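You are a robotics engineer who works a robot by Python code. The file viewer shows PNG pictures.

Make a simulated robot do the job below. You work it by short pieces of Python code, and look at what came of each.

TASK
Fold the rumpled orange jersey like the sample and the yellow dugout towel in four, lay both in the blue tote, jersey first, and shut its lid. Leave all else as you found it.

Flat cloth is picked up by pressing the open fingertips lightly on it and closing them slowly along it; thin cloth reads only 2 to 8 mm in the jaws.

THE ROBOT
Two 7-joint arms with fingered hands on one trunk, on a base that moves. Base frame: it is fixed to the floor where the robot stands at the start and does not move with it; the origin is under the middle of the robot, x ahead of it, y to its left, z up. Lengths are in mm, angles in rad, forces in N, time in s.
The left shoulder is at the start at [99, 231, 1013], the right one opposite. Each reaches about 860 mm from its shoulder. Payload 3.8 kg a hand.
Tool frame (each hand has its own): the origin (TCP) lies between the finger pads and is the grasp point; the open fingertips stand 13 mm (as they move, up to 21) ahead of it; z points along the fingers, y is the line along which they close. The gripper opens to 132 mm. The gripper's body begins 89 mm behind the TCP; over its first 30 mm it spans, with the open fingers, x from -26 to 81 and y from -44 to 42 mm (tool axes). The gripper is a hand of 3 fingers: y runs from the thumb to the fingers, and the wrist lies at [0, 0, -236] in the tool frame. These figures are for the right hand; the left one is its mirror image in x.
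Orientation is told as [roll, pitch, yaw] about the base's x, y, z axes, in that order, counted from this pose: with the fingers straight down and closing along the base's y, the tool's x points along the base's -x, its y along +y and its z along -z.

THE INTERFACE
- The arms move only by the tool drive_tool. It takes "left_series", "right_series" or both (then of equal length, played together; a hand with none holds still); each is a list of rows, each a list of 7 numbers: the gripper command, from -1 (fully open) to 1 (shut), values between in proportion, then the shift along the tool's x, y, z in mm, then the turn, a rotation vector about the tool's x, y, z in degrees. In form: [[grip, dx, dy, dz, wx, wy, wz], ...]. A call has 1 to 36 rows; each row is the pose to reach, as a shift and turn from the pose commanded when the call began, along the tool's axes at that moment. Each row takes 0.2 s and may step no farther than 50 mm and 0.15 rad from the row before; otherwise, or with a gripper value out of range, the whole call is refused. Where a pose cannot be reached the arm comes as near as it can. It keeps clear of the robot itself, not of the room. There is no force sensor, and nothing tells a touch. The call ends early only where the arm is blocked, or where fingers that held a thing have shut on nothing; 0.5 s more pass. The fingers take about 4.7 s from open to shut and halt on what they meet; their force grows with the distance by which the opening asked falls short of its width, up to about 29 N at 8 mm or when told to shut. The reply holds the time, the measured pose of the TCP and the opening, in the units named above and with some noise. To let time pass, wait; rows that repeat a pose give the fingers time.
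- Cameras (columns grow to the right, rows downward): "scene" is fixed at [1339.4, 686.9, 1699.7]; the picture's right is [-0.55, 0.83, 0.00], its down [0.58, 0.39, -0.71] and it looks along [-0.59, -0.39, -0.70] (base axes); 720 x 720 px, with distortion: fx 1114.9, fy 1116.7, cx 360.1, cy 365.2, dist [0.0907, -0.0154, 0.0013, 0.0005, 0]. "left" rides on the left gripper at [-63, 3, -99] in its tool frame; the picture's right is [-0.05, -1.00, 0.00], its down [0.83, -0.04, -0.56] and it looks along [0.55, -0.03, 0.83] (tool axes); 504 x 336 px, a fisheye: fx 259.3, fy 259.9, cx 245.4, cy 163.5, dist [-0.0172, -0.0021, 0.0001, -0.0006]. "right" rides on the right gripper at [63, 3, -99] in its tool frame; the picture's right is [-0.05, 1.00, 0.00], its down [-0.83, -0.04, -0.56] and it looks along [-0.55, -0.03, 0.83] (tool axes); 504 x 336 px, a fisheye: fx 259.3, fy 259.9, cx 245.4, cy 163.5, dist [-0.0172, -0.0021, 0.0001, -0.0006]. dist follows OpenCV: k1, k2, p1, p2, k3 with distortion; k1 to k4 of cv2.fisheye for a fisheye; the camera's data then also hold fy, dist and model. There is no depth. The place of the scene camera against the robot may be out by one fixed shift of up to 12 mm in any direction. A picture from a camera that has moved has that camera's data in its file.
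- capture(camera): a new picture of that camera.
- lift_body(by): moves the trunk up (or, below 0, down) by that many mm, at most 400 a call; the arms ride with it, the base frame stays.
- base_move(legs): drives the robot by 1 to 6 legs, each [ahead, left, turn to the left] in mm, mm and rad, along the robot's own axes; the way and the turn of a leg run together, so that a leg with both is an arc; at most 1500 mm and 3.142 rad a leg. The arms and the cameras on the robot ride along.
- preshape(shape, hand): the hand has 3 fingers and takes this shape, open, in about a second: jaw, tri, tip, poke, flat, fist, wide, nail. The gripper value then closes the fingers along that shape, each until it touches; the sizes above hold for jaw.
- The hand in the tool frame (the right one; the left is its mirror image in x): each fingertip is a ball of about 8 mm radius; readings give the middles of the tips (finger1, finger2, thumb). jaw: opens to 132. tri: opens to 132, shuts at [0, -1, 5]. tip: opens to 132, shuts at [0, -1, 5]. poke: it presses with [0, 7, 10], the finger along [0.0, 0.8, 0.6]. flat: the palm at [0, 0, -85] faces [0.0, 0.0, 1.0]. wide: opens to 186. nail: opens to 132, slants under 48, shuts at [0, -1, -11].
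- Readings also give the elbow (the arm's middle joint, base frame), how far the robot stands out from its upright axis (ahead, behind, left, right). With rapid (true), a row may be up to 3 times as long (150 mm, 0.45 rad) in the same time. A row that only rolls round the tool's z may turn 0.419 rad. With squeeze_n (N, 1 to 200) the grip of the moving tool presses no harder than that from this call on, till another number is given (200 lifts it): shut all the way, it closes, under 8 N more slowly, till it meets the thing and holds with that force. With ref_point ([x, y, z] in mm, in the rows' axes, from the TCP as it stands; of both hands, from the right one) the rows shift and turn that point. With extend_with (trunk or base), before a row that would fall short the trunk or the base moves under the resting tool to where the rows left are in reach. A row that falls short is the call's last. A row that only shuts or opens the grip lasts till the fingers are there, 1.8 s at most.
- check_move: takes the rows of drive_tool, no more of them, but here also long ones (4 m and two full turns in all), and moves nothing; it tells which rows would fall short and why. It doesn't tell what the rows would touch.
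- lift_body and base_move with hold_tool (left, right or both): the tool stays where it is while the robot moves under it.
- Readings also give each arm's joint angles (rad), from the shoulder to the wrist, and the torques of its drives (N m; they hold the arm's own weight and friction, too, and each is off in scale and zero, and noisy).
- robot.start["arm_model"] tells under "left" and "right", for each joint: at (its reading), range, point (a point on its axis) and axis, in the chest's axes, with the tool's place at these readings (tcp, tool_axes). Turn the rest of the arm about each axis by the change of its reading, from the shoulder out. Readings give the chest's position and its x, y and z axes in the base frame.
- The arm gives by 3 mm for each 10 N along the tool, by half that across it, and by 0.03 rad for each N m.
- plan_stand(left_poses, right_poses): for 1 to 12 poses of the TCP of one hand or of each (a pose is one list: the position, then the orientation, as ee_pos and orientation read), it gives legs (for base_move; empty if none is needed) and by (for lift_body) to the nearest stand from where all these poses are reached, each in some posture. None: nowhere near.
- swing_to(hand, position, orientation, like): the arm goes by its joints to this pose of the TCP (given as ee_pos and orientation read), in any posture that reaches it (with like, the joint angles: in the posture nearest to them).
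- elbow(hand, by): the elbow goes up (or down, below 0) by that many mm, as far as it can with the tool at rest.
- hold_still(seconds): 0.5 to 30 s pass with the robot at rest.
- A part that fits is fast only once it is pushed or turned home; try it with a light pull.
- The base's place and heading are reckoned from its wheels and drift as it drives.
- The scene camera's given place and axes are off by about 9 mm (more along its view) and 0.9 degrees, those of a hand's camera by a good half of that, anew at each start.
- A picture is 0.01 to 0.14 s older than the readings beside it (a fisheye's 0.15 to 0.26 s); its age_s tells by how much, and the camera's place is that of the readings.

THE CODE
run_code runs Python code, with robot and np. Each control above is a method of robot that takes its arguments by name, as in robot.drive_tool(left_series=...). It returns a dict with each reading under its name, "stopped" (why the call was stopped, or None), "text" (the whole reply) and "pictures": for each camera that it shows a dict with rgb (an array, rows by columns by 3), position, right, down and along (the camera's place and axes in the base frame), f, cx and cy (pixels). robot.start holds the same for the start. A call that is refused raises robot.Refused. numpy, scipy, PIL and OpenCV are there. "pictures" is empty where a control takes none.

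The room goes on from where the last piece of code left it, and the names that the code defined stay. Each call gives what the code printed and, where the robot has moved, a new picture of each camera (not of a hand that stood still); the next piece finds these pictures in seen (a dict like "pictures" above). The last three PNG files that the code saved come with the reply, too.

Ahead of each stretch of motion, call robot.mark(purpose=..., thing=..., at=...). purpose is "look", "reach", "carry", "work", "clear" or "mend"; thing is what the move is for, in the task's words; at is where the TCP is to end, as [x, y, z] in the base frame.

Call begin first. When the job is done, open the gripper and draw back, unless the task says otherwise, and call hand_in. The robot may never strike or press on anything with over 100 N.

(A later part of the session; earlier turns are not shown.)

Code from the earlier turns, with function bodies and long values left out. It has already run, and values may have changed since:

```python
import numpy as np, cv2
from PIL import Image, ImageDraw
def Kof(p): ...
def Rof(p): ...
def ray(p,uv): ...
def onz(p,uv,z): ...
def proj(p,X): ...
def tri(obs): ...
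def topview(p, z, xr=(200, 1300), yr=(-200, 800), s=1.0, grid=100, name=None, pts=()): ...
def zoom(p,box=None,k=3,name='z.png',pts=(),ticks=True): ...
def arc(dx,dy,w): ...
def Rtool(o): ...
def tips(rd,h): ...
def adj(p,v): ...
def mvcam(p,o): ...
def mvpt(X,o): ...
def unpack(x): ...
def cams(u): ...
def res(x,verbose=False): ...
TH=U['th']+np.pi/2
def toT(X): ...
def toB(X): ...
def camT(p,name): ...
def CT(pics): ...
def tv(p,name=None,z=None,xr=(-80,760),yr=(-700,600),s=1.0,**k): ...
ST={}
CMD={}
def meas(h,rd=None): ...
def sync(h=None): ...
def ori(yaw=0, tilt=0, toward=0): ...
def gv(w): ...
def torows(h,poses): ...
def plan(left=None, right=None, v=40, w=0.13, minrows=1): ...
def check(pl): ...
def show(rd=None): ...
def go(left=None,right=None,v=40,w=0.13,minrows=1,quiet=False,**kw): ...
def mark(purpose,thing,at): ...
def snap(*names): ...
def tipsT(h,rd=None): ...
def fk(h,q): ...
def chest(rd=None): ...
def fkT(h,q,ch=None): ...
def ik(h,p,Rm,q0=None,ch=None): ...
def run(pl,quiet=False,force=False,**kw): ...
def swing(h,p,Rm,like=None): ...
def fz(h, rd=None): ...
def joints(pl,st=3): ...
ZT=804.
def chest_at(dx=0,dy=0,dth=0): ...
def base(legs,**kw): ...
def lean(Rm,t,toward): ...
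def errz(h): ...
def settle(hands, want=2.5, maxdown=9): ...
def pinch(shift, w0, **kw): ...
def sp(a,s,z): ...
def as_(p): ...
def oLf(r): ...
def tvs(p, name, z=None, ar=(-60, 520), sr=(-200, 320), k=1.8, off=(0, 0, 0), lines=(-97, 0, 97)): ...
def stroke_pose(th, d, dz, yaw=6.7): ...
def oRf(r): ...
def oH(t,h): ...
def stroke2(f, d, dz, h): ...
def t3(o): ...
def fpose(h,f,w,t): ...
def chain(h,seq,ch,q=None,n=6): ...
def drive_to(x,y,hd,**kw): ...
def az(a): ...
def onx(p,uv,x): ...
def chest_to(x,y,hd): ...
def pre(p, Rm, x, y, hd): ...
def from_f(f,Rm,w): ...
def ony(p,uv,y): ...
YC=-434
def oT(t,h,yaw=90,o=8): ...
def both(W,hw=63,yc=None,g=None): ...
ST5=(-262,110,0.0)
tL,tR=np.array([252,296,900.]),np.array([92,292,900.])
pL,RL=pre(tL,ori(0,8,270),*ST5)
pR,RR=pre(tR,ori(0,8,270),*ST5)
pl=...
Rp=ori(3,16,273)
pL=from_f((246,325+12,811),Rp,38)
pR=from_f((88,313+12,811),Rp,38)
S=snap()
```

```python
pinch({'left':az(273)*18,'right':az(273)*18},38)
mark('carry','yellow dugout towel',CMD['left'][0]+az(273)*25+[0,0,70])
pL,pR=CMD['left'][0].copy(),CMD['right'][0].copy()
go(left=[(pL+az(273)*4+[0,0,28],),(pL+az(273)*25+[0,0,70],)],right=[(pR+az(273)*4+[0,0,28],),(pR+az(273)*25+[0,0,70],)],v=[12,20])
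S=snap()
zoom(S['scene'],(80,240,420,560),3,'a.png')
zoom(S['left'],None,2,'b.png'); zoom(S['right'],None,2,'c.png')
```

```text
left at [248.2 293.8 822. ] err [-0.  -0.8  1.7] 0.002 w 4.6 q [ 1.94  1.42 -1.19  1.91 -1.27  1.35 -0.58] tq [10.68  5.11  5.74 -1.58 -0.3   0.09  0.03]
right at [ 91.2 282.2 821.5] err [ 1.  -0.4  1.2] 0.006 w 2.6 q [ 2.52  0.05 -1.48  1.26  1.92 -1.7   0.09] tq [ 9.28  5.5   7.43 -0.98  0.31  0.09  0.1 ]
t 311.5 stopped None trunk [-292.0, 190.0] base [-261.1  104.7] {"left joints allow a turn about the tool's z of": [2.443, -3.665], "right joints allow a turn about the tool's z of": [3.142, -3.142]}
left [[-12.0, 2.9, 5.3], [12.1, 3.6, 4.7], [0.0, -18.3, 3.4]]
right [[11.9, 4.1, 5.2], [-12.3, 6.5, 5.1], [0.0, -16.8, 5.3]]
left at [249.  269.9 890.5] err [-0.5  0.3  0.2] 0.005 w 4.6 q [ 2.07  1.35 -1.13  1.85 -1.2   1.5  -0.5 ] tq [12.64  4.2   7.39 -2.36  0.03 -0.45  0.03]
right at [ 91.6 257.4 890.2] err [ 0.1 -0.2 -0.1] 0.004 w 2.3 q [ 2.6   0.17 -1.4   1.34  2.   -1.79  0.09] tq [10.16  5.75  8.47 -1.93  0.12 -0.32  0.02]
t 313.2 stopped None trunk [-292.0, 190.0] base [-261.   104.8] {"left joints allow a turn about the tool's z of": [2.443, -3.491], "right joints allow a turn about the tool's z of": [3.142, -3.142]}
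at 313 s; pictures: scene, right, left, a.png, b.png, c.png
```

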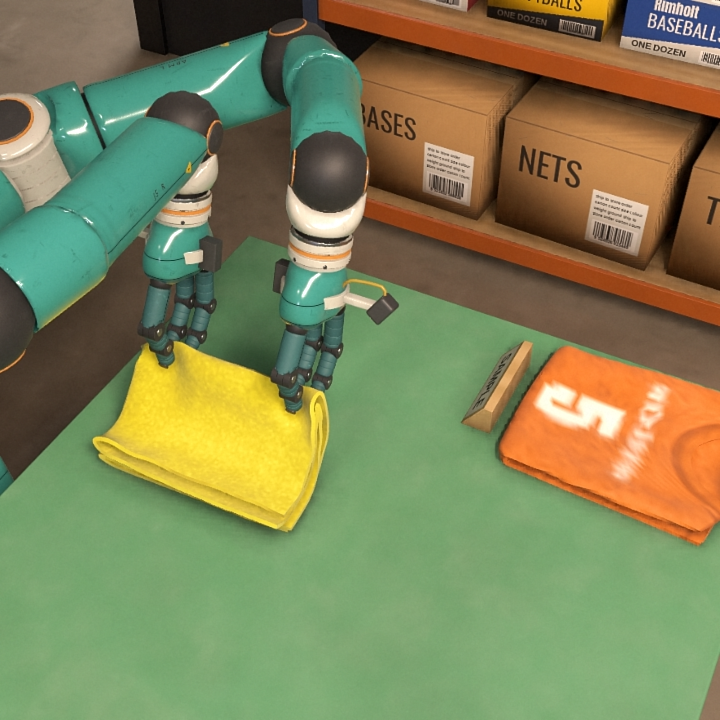

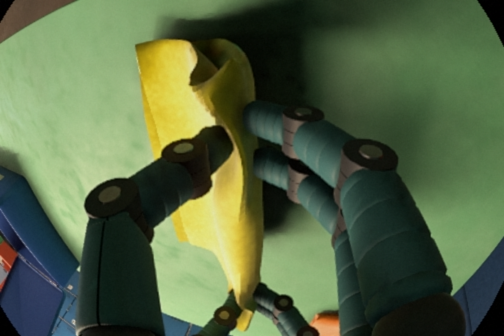

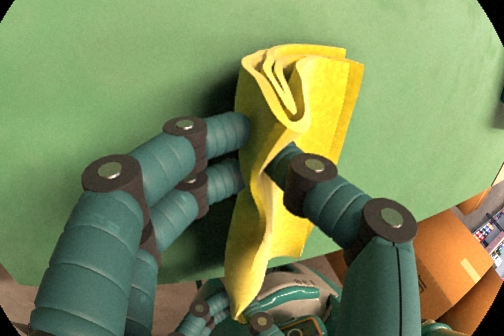

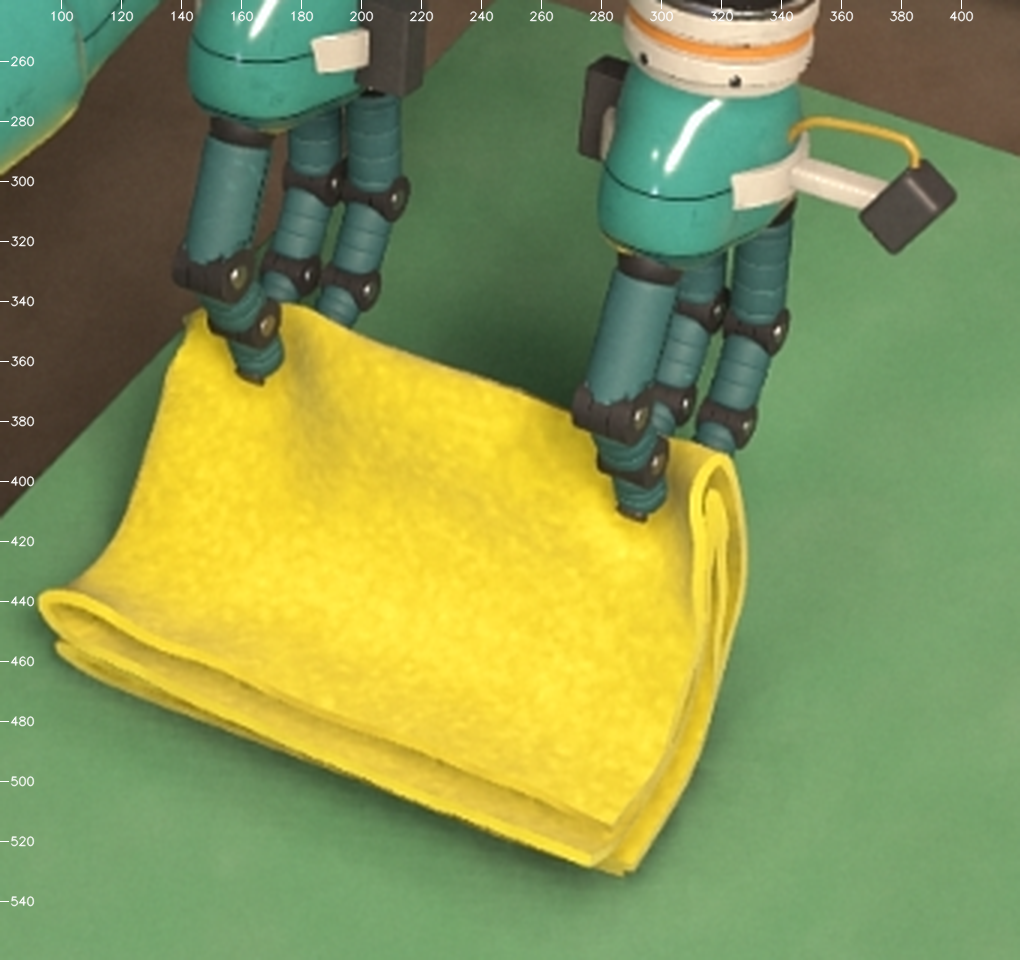

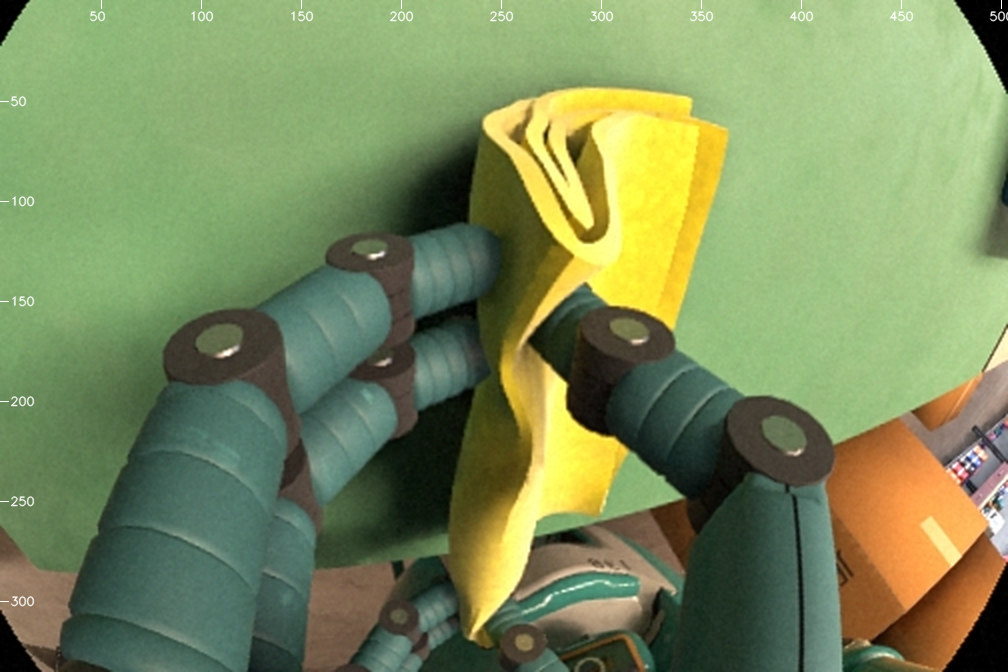

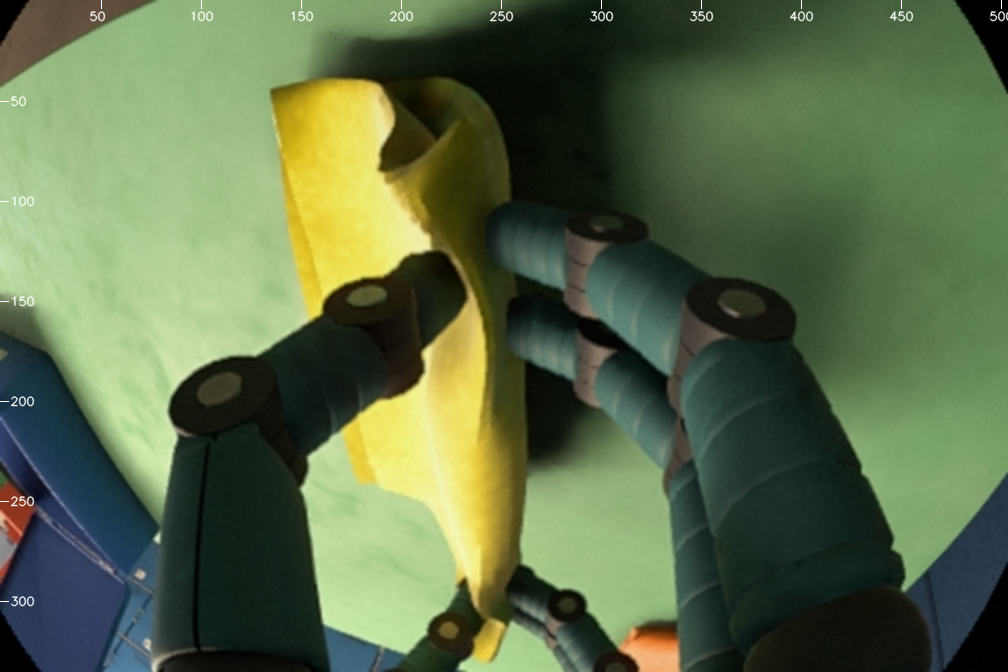

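```python
ST6=(-240,-215,-0.2)
cF,_=pre((440,YC,1090),np.eye(3),*ST6); yawF=90+np.degrees(ST['r']['robot x, y, heading'][2]-TH-ST6[2]); print(cF,yawF)
c0=(CMD['left'][0]+CMD['right'][0])/2; HW=np.linalg.norm(CMD['left'][0]-CMD['right'][0])/2
keys=[(c0+[2,-40,55],3,17),(c0+[15,-70,105],10,19)]
c1=keys[-1][0]
for f in (0.25,0.5,0.75,1.0): keys.append((c1+(cF-c1)*f+[0,0,15*np.sin(np.pi*f)],10+(yawF-10)*f,19+16*f))
W={h:[(c+sg*HW*az(y+1.5*(1-i/5)),ori(y,t,y-90)) for i,(c,y,t) in enumerate(keys)] for h,sg in(('left',1),('right',-1))}
pl=plan(**W,v=[22,24,30,30,30,24],w=0.11)
print([round(np.linalg.norm(a[0]-b[0])) for a,b in zip(pl['left'],pl['right'])],check(pl)); joints(pl,4)
```

```text
[ 449.1   27.4 1090. ] 101.62671808587493
[158, 158, 158, 159, 158, 158, 158, 158, 158, 158, 158, 158, 158, 158, 158, 158, 158, 158, 159, 159, 159, 158] every row is in reach
left fingertips at the last pose, as now bent (base frame): [[808.0, 400.0, 1084.0], [831.0, 407.0, 1085.0], [814.0, 419.0, 1097.0]]
right fingertips at the last pose, as now bent (base frame): [[982.0, 456.0, 1083.0], [959.0, 446.0, 1082.0], [965.0, 468.0, 1095.0]]
left [253.3 222.6 960.6] [2.23, 1.23, -1.1, 1.73, -1.15, 1.6, -0.38] 0.0
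left [ 289.1  201.9 1015.4] [2.35, 1.15, -1.12, 1.58, -1.19, 1.6, -0.12] 0.0
left [ 343.5  185.8 1046.7] [2.45, 1.06, -1.19, 1.44, -1.33, 1.55, 0.24] 0.0
left [ 385.2  158.9 1070.7] [2.55, 0.91, -1.28, 1.3, -1.51, 1.54, 0.64] 0.0
left [ 419.1  124.1 1085.4] [2.64, 0.66, -1.39, 1.02, -1.65, 1.59, 0.94] 0.0
left [ 433.2  105.  1090. ] [2.68, 0.49, -1.44, 0.79, -1.7, 1.62, 1.03] 0.0
right [ 95.6 206.7 960.6] [2.67, 0.32, -1.33, 1.44, 2.08, -1.91, 0.06] 0.0
right [ 142.8  141.7 1015.4] [2.73, 0.51, -1.35, 1.5, 2.03, -2.01, -0.36] 0.0
right [ 235.1   70.4 1046.7] [2.71, 0.73, -1.37, 1.54, 1.79, -1.99, -1.03] 0.0
right [ 333.     9.3 1070.7] [2.65, 0.92, -1.37, 1.48, 1.57, -1.81, -1.71] 0.0
right [ 424.7  -34.8 1085.4] [2.56, 0.99, -1.34, 1.25, 1.52, -1.57, -2.35] 0.0
right [ 465.1  -50.2 1090. ] [2.52, 0.97, -1.3, 1.06, 1.55, -1.47, -2.68] 0.0
at 313 s; pictures: scene
```

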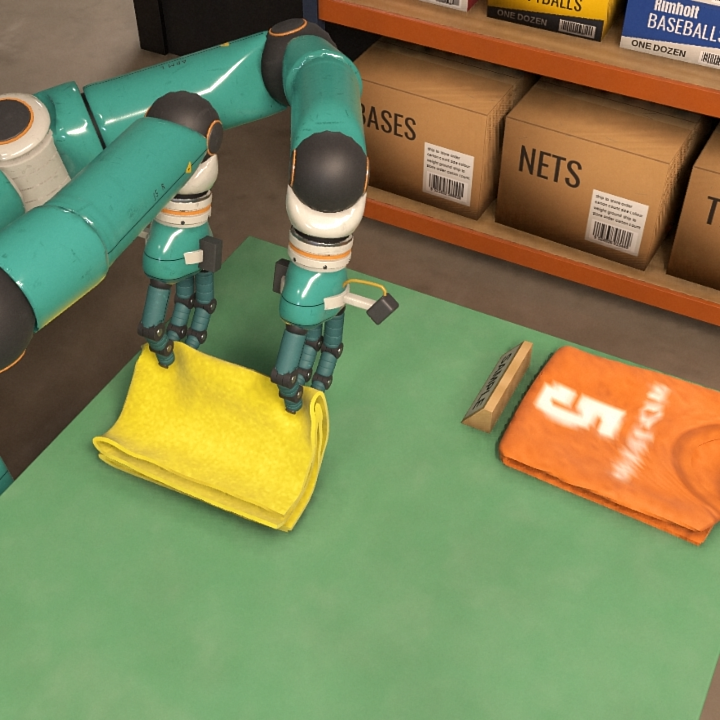

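```python
keys=[(c0+[2,-40,55],3,17,0),(c0+[15,-68,95],10,17,0)]
c1=keys[-1][0]
for f,z in ((0.25,995),(0.5,1010),(0.75,1045),(1.0,1090)):
    c=c1+(cF-c1)*f; c[2]=z; keys.append((c,10+(yawF-10)*f,17+18*f,6*f*f))
W={h:[(c+sg*HW*az(y+1.5*(1-i/5)),oT(t,h,y,o)) for i,(c,y,t,o) in enumerate(keys)] for h,sg in(('left',1),('right',-1))}
pl=plan(**W,v=[22,24,30,30,30,24],w=0.11)
mark('carry','yellow dugout towel',W['left'][-1][0])
run(pl)
S=snap()
zoom(S['scene'],(100,300,560,720),2.3,'a.png')
zoom(S['left'],None,2,'b.png'); zoom(S['right'],None,2,'c.png')
```

```text
left at [ 432.7  103.3 1089.5] err [-0.5 -1.7 -0.5] 0.003 w 4.0 q [ 2.64  0.59 -1.38  0.93 -1.69  1.55  1.07] tq [17.31  7.74  4.67 -3.11 -1.    0.34  0.16]
right at [ 465.2  -50.2 1089.4] err [ 0.1  0.1 -0.6] 0.007 w 2.3 q [ 2.47  0.99 -1.21  1.04  1.59 -1.46 -2.75] tq [11.94  3.88  6.9  -1.47 -0.76  0.53  0.02]
t 318.1 stopped None trunk [-292.0, 190.0] base [-261.1  104.7] {"left joints allow a turn about the tool's z of": [4.014, -1.92], "right joints allow a turn about the tool's z of": [5.76, -0.175]}
at 319 s; pictures: scene, right, left, a.png, b.png, c.png
```

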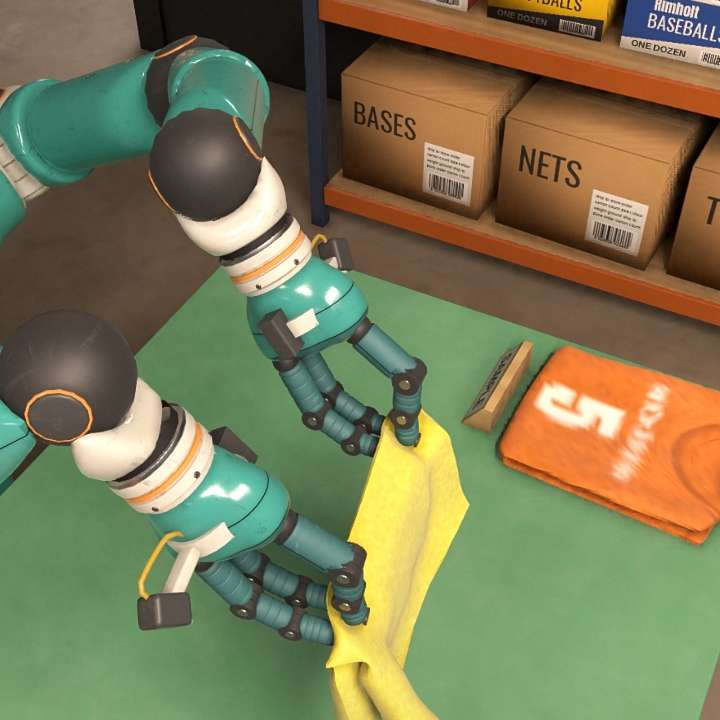

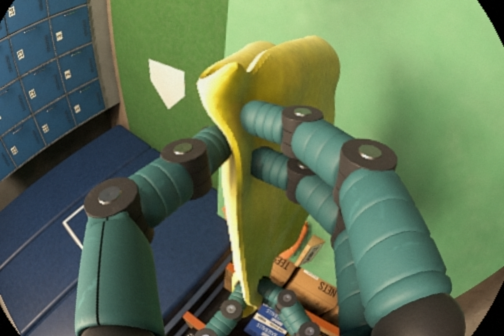

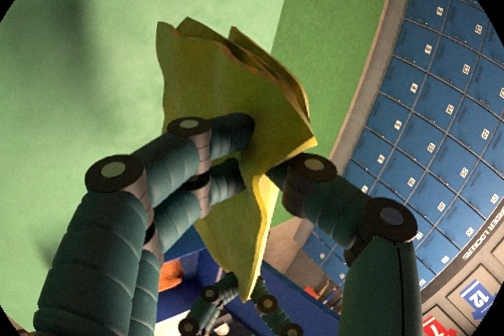

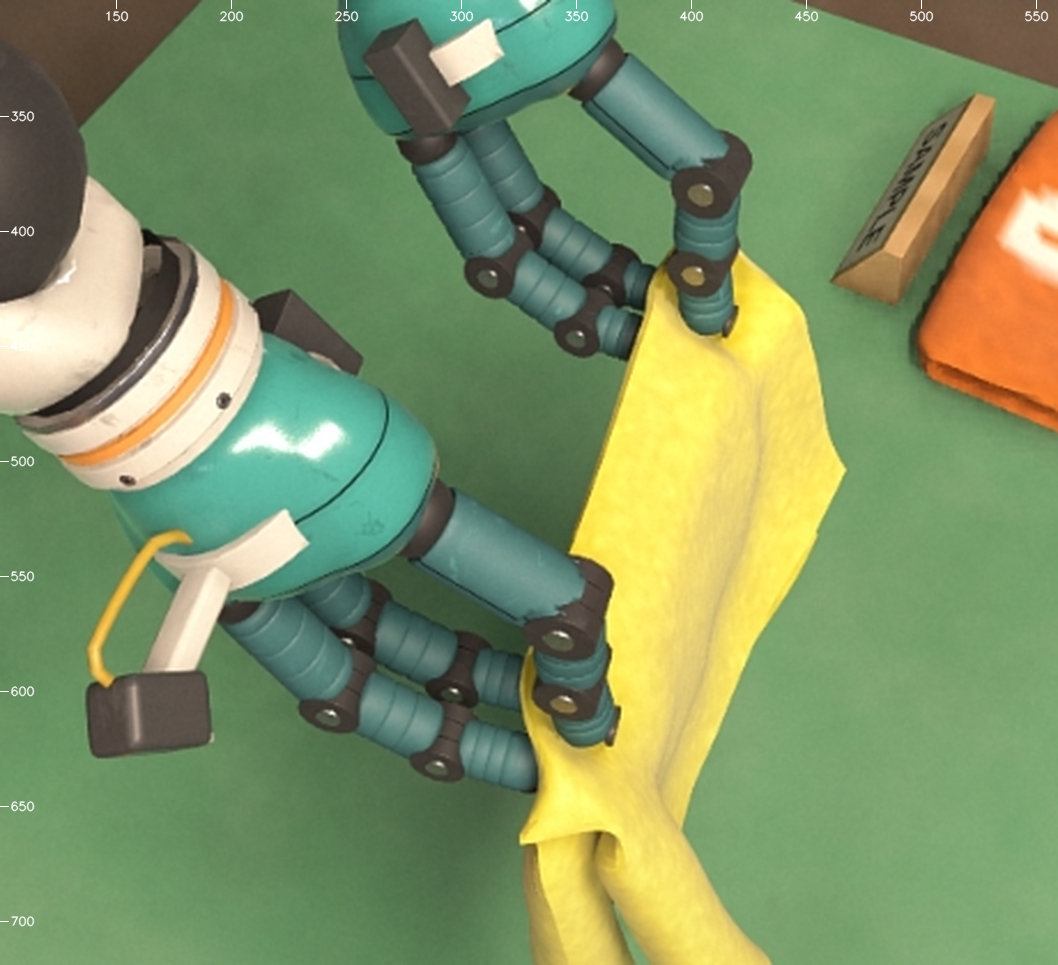

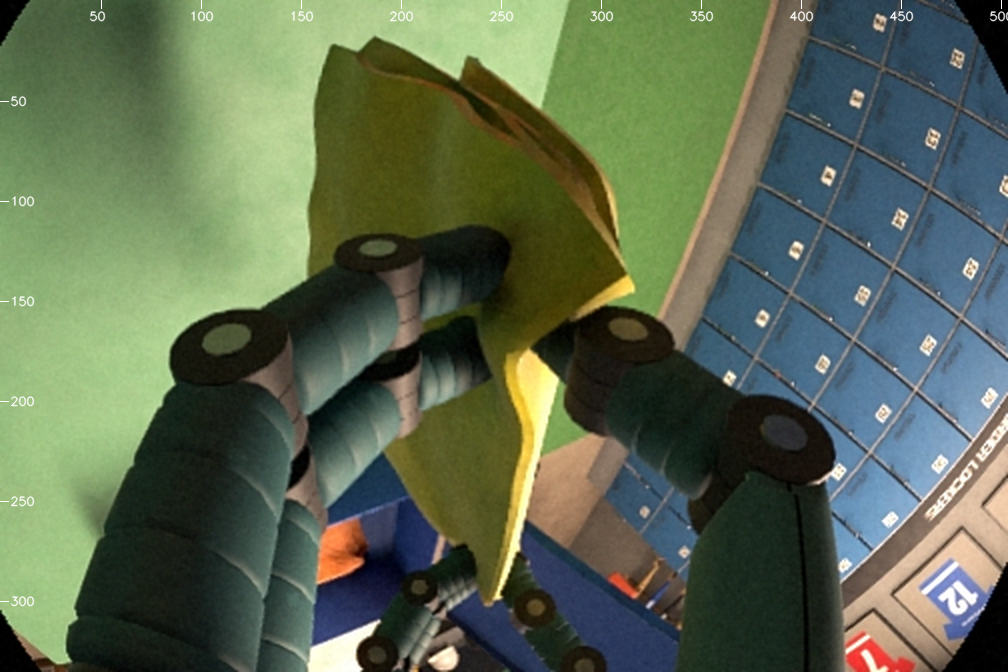

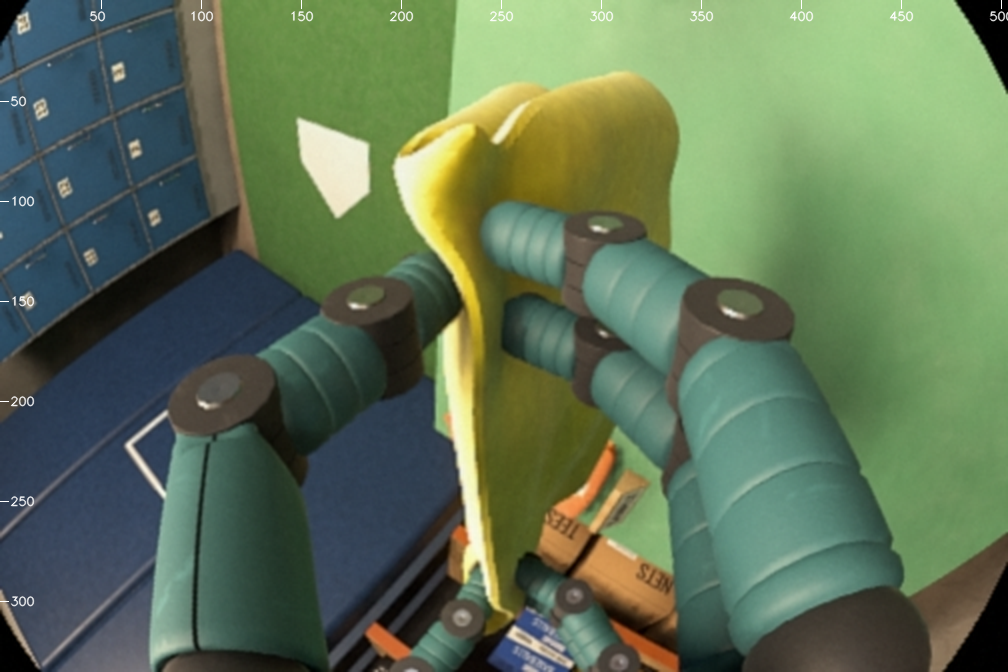

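```python
c,e=tri([(S['scene'],(467,504)),(S['left'],(234,28))]); print('top-layer corner',c,e, c-meas('left')[0])
mark('carry','yellow dugout towel',[440,YC+79,1090])
drive_to(*ST6)
S=snap(); SI=S
zoom(S['left'],None,2,'b.png'); zoom(S['right'],None,2,'c.png')
Image.fromarray(np.hstack([tv(S[n],None,z=825,xr=(260,680),yr=(-640,-240),s=1.6,grid=50) for n in('left','right')])).save('a.png')
```

```text
top-layer corner [483.8 141.4 983.2] [7.0, 7.0] [  51.1   38.1 -106.3]
left at [ 440.  -344.2 1090.2] err [0. 0. 0.] 0.0 w 4.0 q [ 2.64  0.59 -1.38  0.93 -1.69  1.55  1.07] tq [17.    7.19  4.87 -3.35 -0.85  0.44  0.  ]
right at [ 441.6 -501.  1089.5] err [0. 0. 0.] 0.0 w 2.3 q [ 2.47  1.   -1.21  1.04  1.59 -1.45 -2.75] tq [11.99  3.91  6.87 -2.   -0.69  0.39  0.14]
t 322.4 stopped None trunk [-292.0, 190.0] base [-241.5 -205.3] {}
heading T -0.196
at 323 s; pictures: scene, right, left, b.png, c.png, a.png
```

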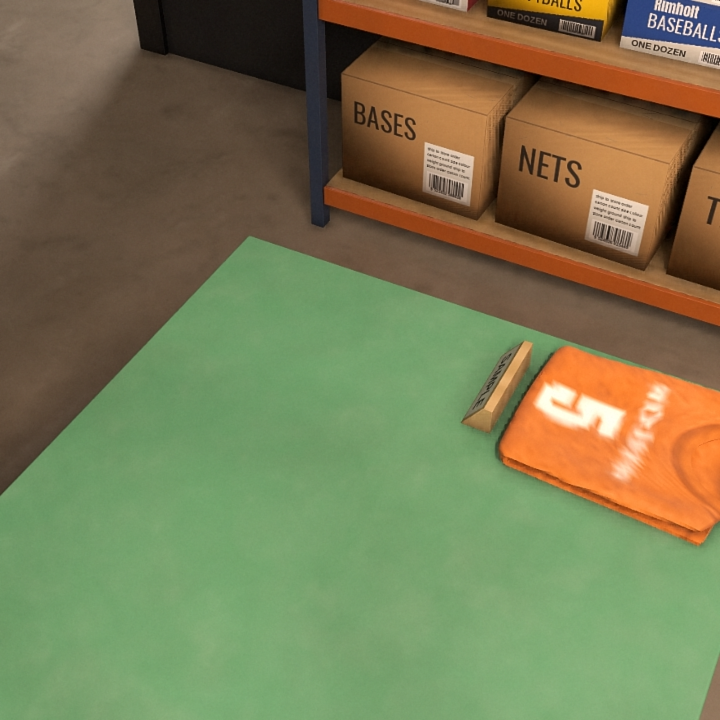

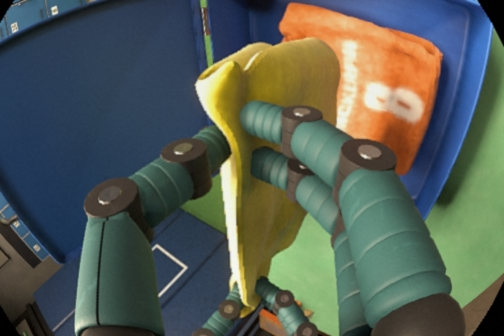

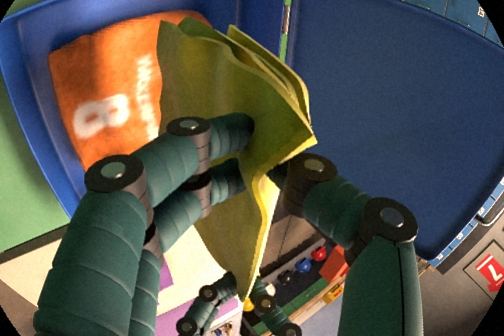

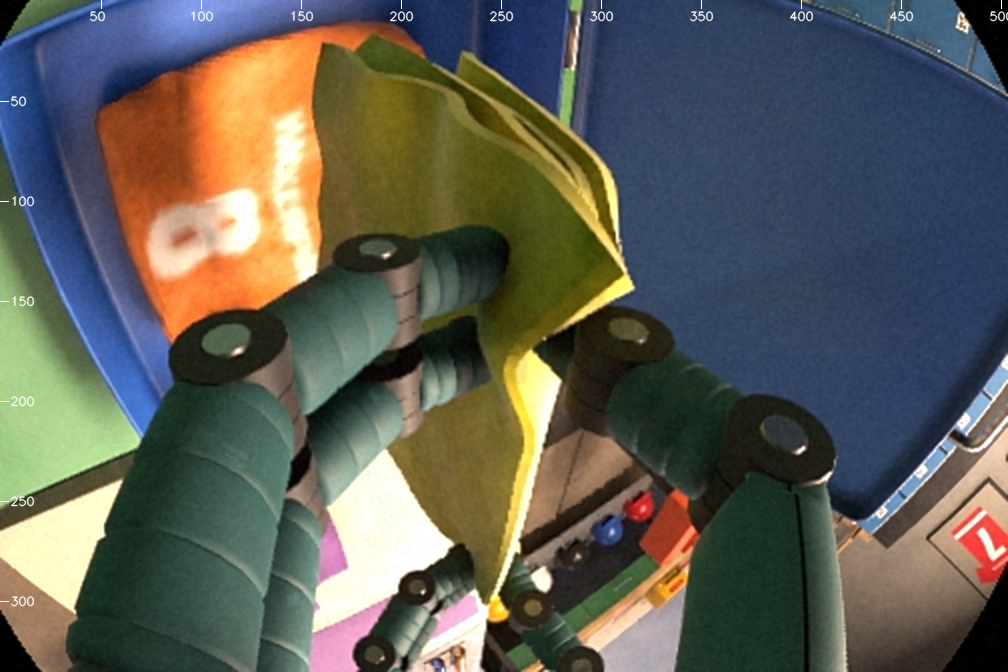

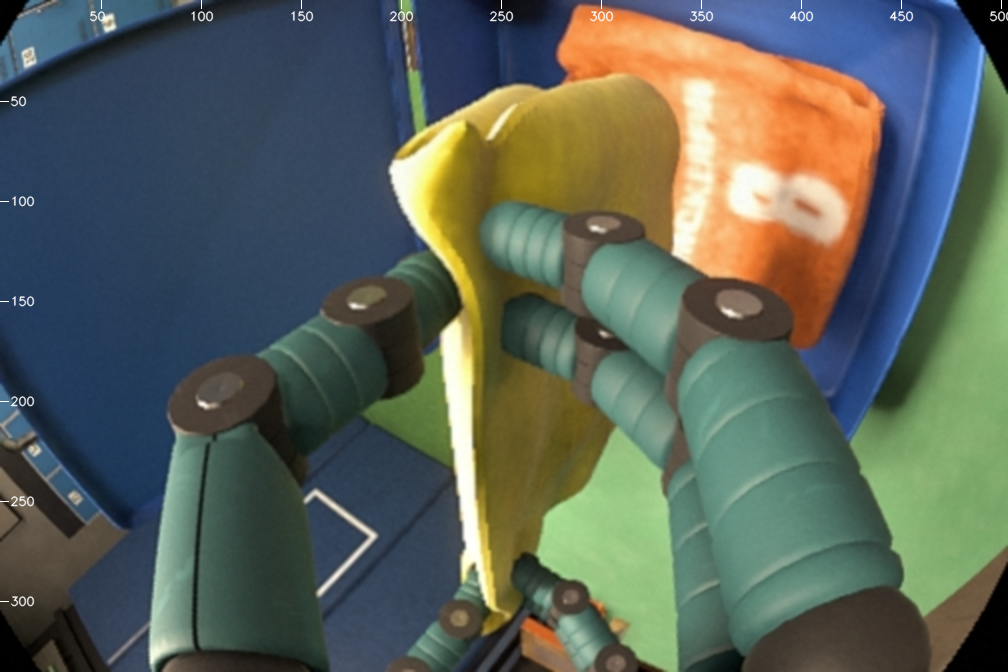

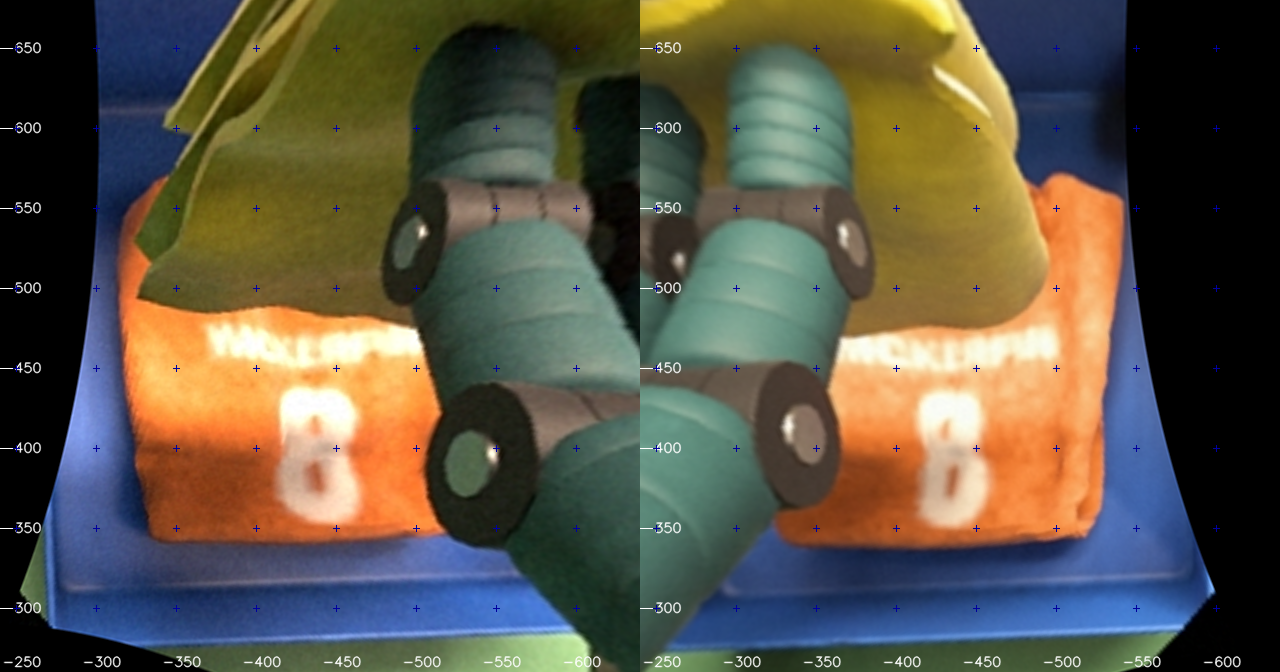

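```python
YC=-426
mark('carry','yellow dugout towel',[535,YC+77,975])
pl=plan(**both([(505,1055,39,6),(536,992,43,6),(536,975,43,6)],hw=77),v=[22,18,10]); print(check(pl)); run(pl)
S=snap()
zoom(S['left'],None,2,'b.png'); zoom(S['right'],None,2,'c.png')
Image.fromarray(np.hstack([tv(S[n],None,z=832,xr=(260,680),yr=(-640,-240),s=1.6,grid=50) for n in('left','right')])).save('a.png')
```

```text
every row is in reach
left fingertips at the last pose, as now bent (base frame): [[1247.0, 556.0, 970.0], [1271.0, 557.0, 972.0], [1258.0, 570.0, 983.0]]
right fingertips at the last pose, as now bent (base frame): [[1423.0, 576.0, 968.0], [1399.0, 570.0, 969.0], [1410.0, 587.0, 982.0]]
left at [ 536.  -349.1  974.9] err [-0.  -0.1 -0.1] 0.006 w 4.0 q [ 2.43  0.55 -1.48  0.86 -1.88  1.23  1.08] tq [19.06  5.31  5.79 -2.33 -0.49 -0.34 -0.06]
right at [ 536.2 -503.   974.9] err [ 0.2  0.  -0.1] 0.005 w 2.3 q [ 2.25  0.87 -1.24  0.9   1.48 -1.08 -2.81] tq [14.11  3.15  8.27 -0.31 -0.07  0.87  0.02]
t 325.2 stopped None trunk [-292.0, 190.0] base [-241.5 -205.4] {"left joints allow a turn about the tool's z of": [4.014, -1.92], "right joints allow a turn about the tool's z of": [5.76, -0.175]}
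at 326 s; pictures: scene, right, left, b.png, c.png, a.png
```

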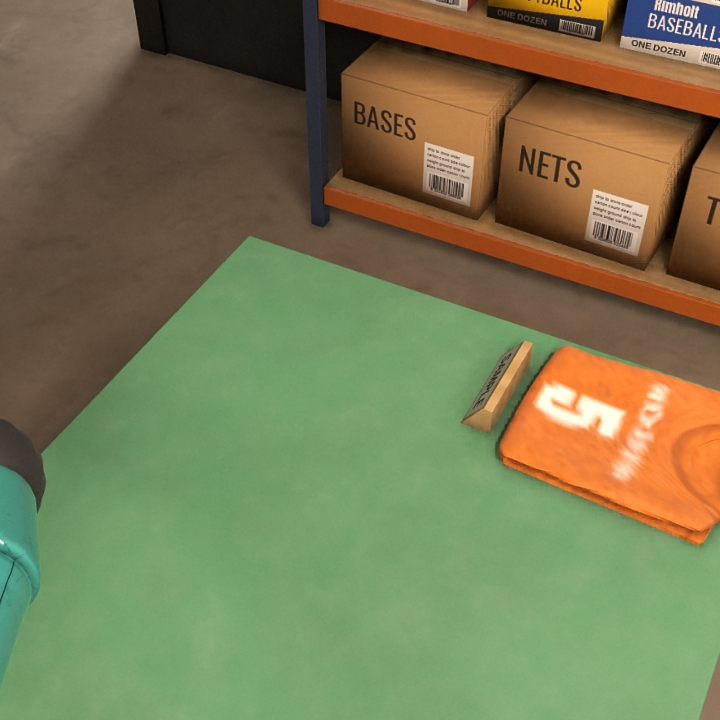

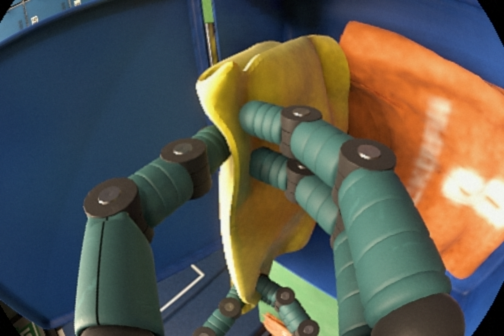

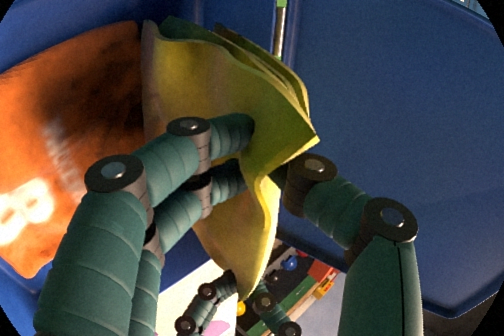

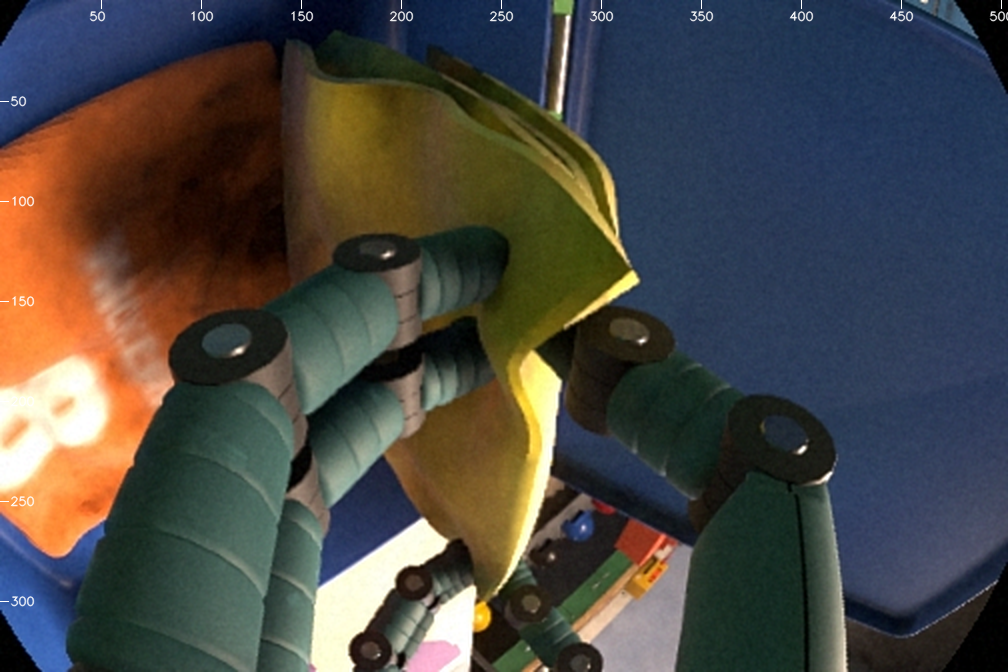

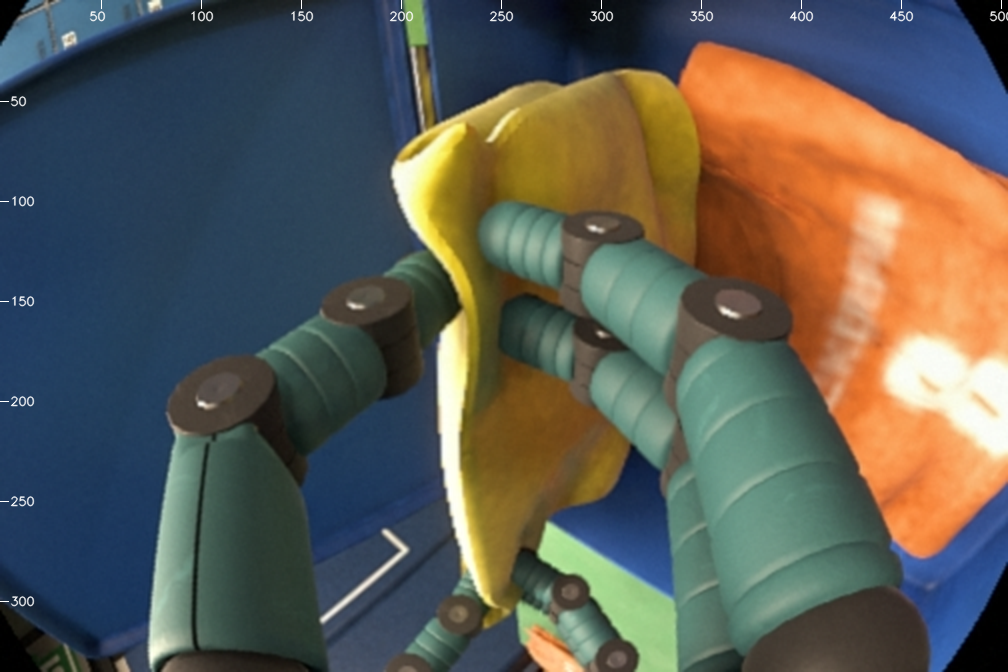

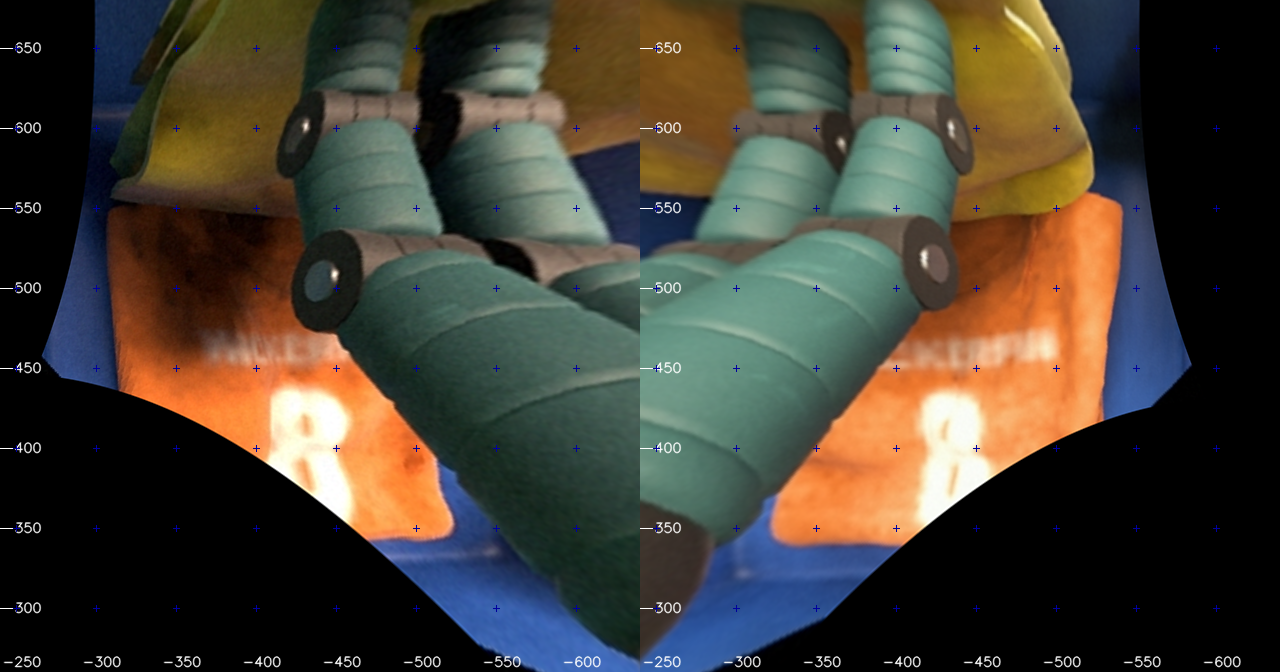

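```python
mark('carry','yellow dugout towel',[412,YC+77,858])
pl=plan(**both([(498,968,37,6),(458,944,27,7),(428,908,16,7),(414,876,8,7),(412,860,5,7)],hw=76.5),v=[14,18,18,16,10]); print(check(pl)); run(pl)
S=snap()
zoom(S['left'],None,2,'b.png'); zoom(S['right'],None,2,'c.png')
Image.fromarray(np.hstack([tv(S[n],None,z=842,xr=(260,680),yr=(-640,-240),s=1.6,grid=50) for n in('left','right')])).save('a.png')
```

```text
every row is in reach
left fingertips at the last pose, as now bent (base frame): [[1262.0, 429.0, 854.0], [1286.0, 432.0, 857.0], [1272.0, 448.0, 857.0]]
right fingertips at the last pose, as now bent (base frame): [[1436.0, 448.0, 852.0], [1413.0, 443.0, 857.0], [1422.0, 466.0, 857.0]]
left at [ 410.9 -349.6  860.7] err [-1.1 -0.1  0.7] 0.003 w 4.3 q [ 2.28  0.53 -1.33  0.86 -1.47  1.54  1.03] tq [18.36  6.1   5.1  -1.24 -0.08 -0.11  0.04]
right at [ 411.5 -501.7  860.2] err [-0.5  0.8  0.2] 0.006 w 2.3 q [ 2.19  0.83 -1.29  0.85  1.72 -1.6  -2.82] tq [13.82  4.32  6.76 -0.12 -0.04  0.24  0.12]
t 329.0 stopped None trunk [-292.0, 190.0] base [-241.5 -205.4] {"left joints allow a turn about the tool's z of": [4.014, -1.92], "right joints allow a turn about the tool's z of": [5.934, -0.175]}
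at 329 s; pictures: scene, right, left, b.png, c.png, a.png
```

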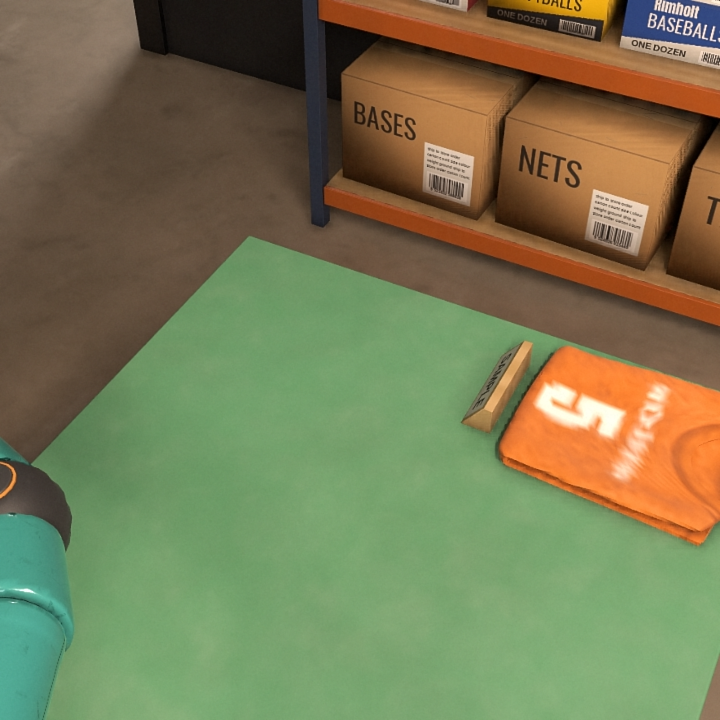

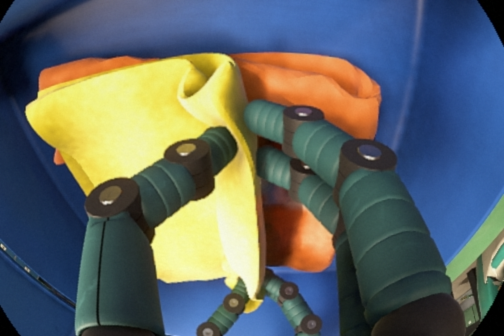

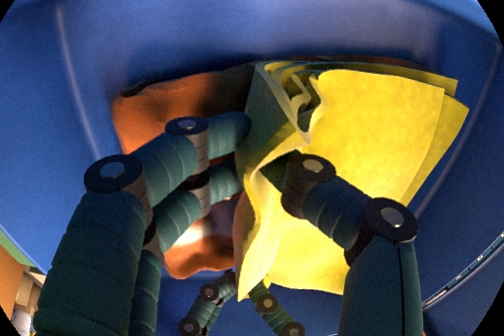

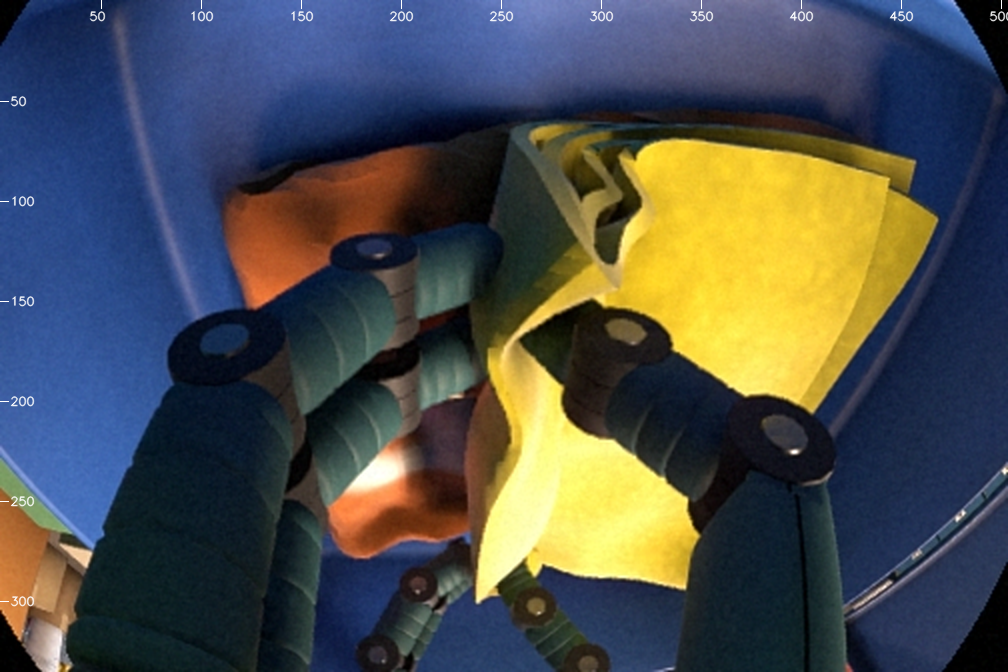

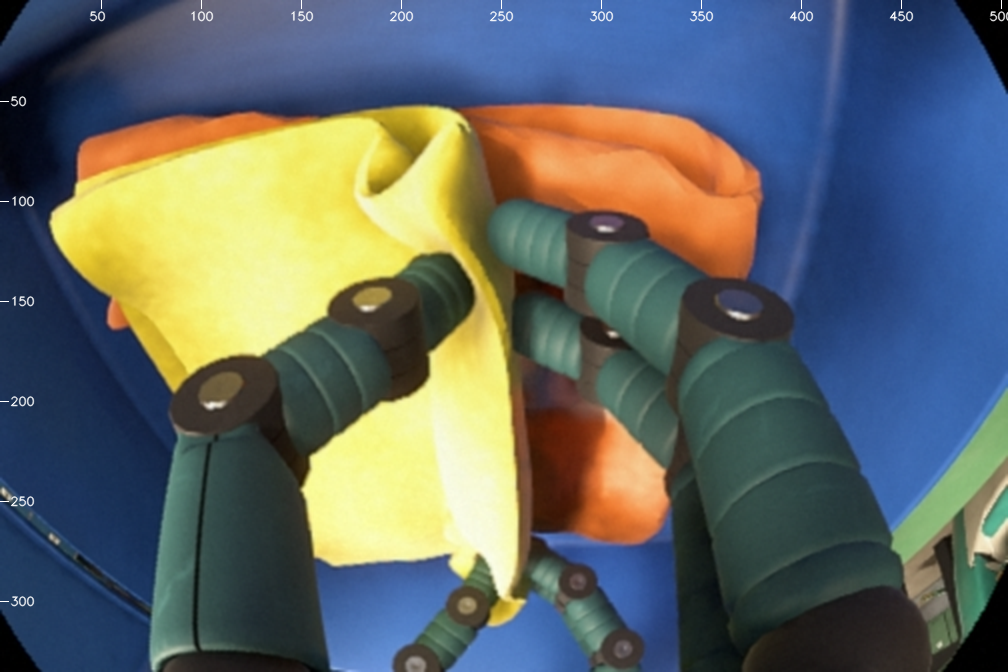

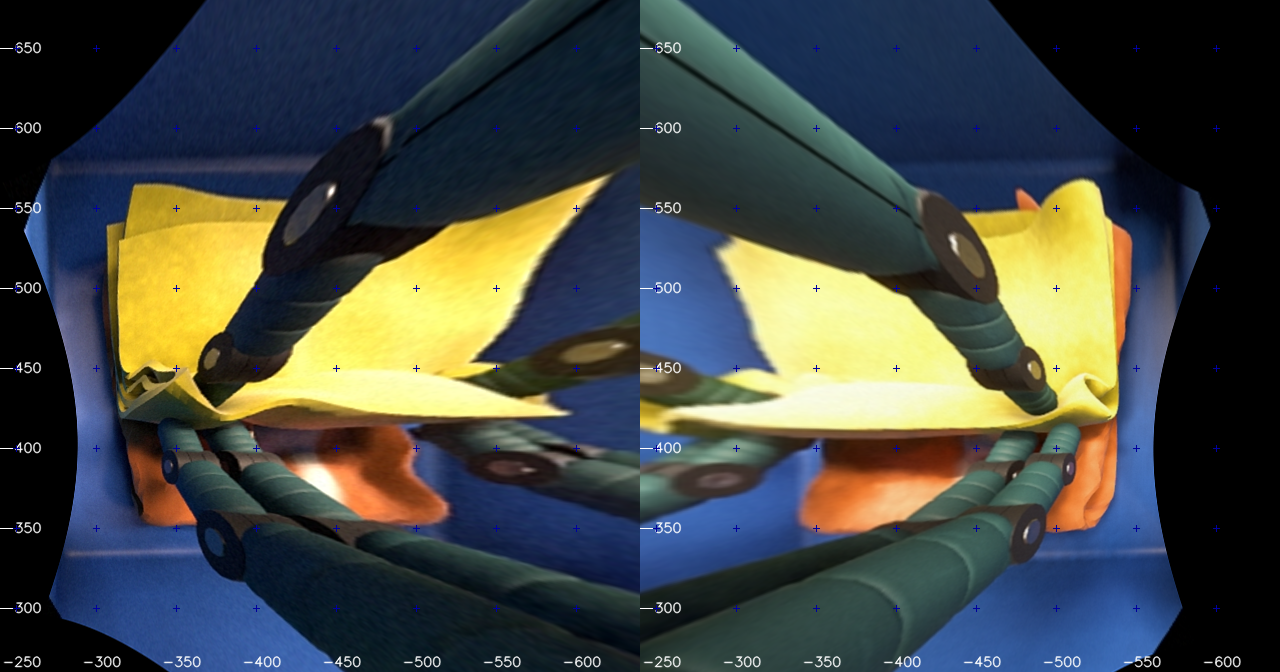

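```python
mark('clear','yellow dugout towel',[390,YC+85,975])
pl={h:[(np.array([x,YC+sg*76.5,z]),oT(t,h,90,7),gv(w)) for w,x,z,t in [(10,409,860,5),(16,406,861,4),(22,402,862,3),(24,396,863,2),(24,388,864,1),(24,382,865,0)]] for h,sg in(('left',1),('right',-1))}
run(pl,quiet=True)
pl=plan(left=[((382,YC+77,895),oT(3,'left',90,7)),((390,YC+88,975),oT(14,'left'),gv(40))],right=[((382,YC-77,895),oT(3,'right',90,7)),((390,YC-88,975),oT(14,'right'),gv(40))],v=[15,30]); run(pl)
S=snap(); SK=S
zoom(S['left'],None,2,'b.png'); zoom(S['right'],None,2,'c.png')
Image.fromarray(np.hstack([tv(S[n],None,z=842,xr=(260,680),yr=(-640,-240),s=1.6,grid=50) for n in('left','right')])).save('a.png')
```

```text
left at [ 389.8 -338.2  974.6] err [-0.2 -0.2 -0.4] 0.004 w 40.3 q [ 2.44  0.66 -1.29  1.09 -1.5   1.62  1.17] tq [17.92  5.3   6.51 -1.63 -0.02 -0.13  0.02]
right at [ 389.7 -513.9  975.1] err [-0.3  0.1  0.1] 0.003 w 39.9 q [ 2.32  1.02 -1.23  1.08  1.74 -1.64 -2.73] tq [12.15  2.09  8.06 -0.59 -0.01  0.35  0.07]
t 332.8 stopped None trunk [-292.0, 190.0] base [-241.6 -205.3] {"left joints allow a turn about the tool's z of": [4.014, -1.745], "right joints allow a turn about the tool's z of": [5.76, -0.175]}
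at 333 s; pictures: scene, right, left, b.png, c.png, a.png
```

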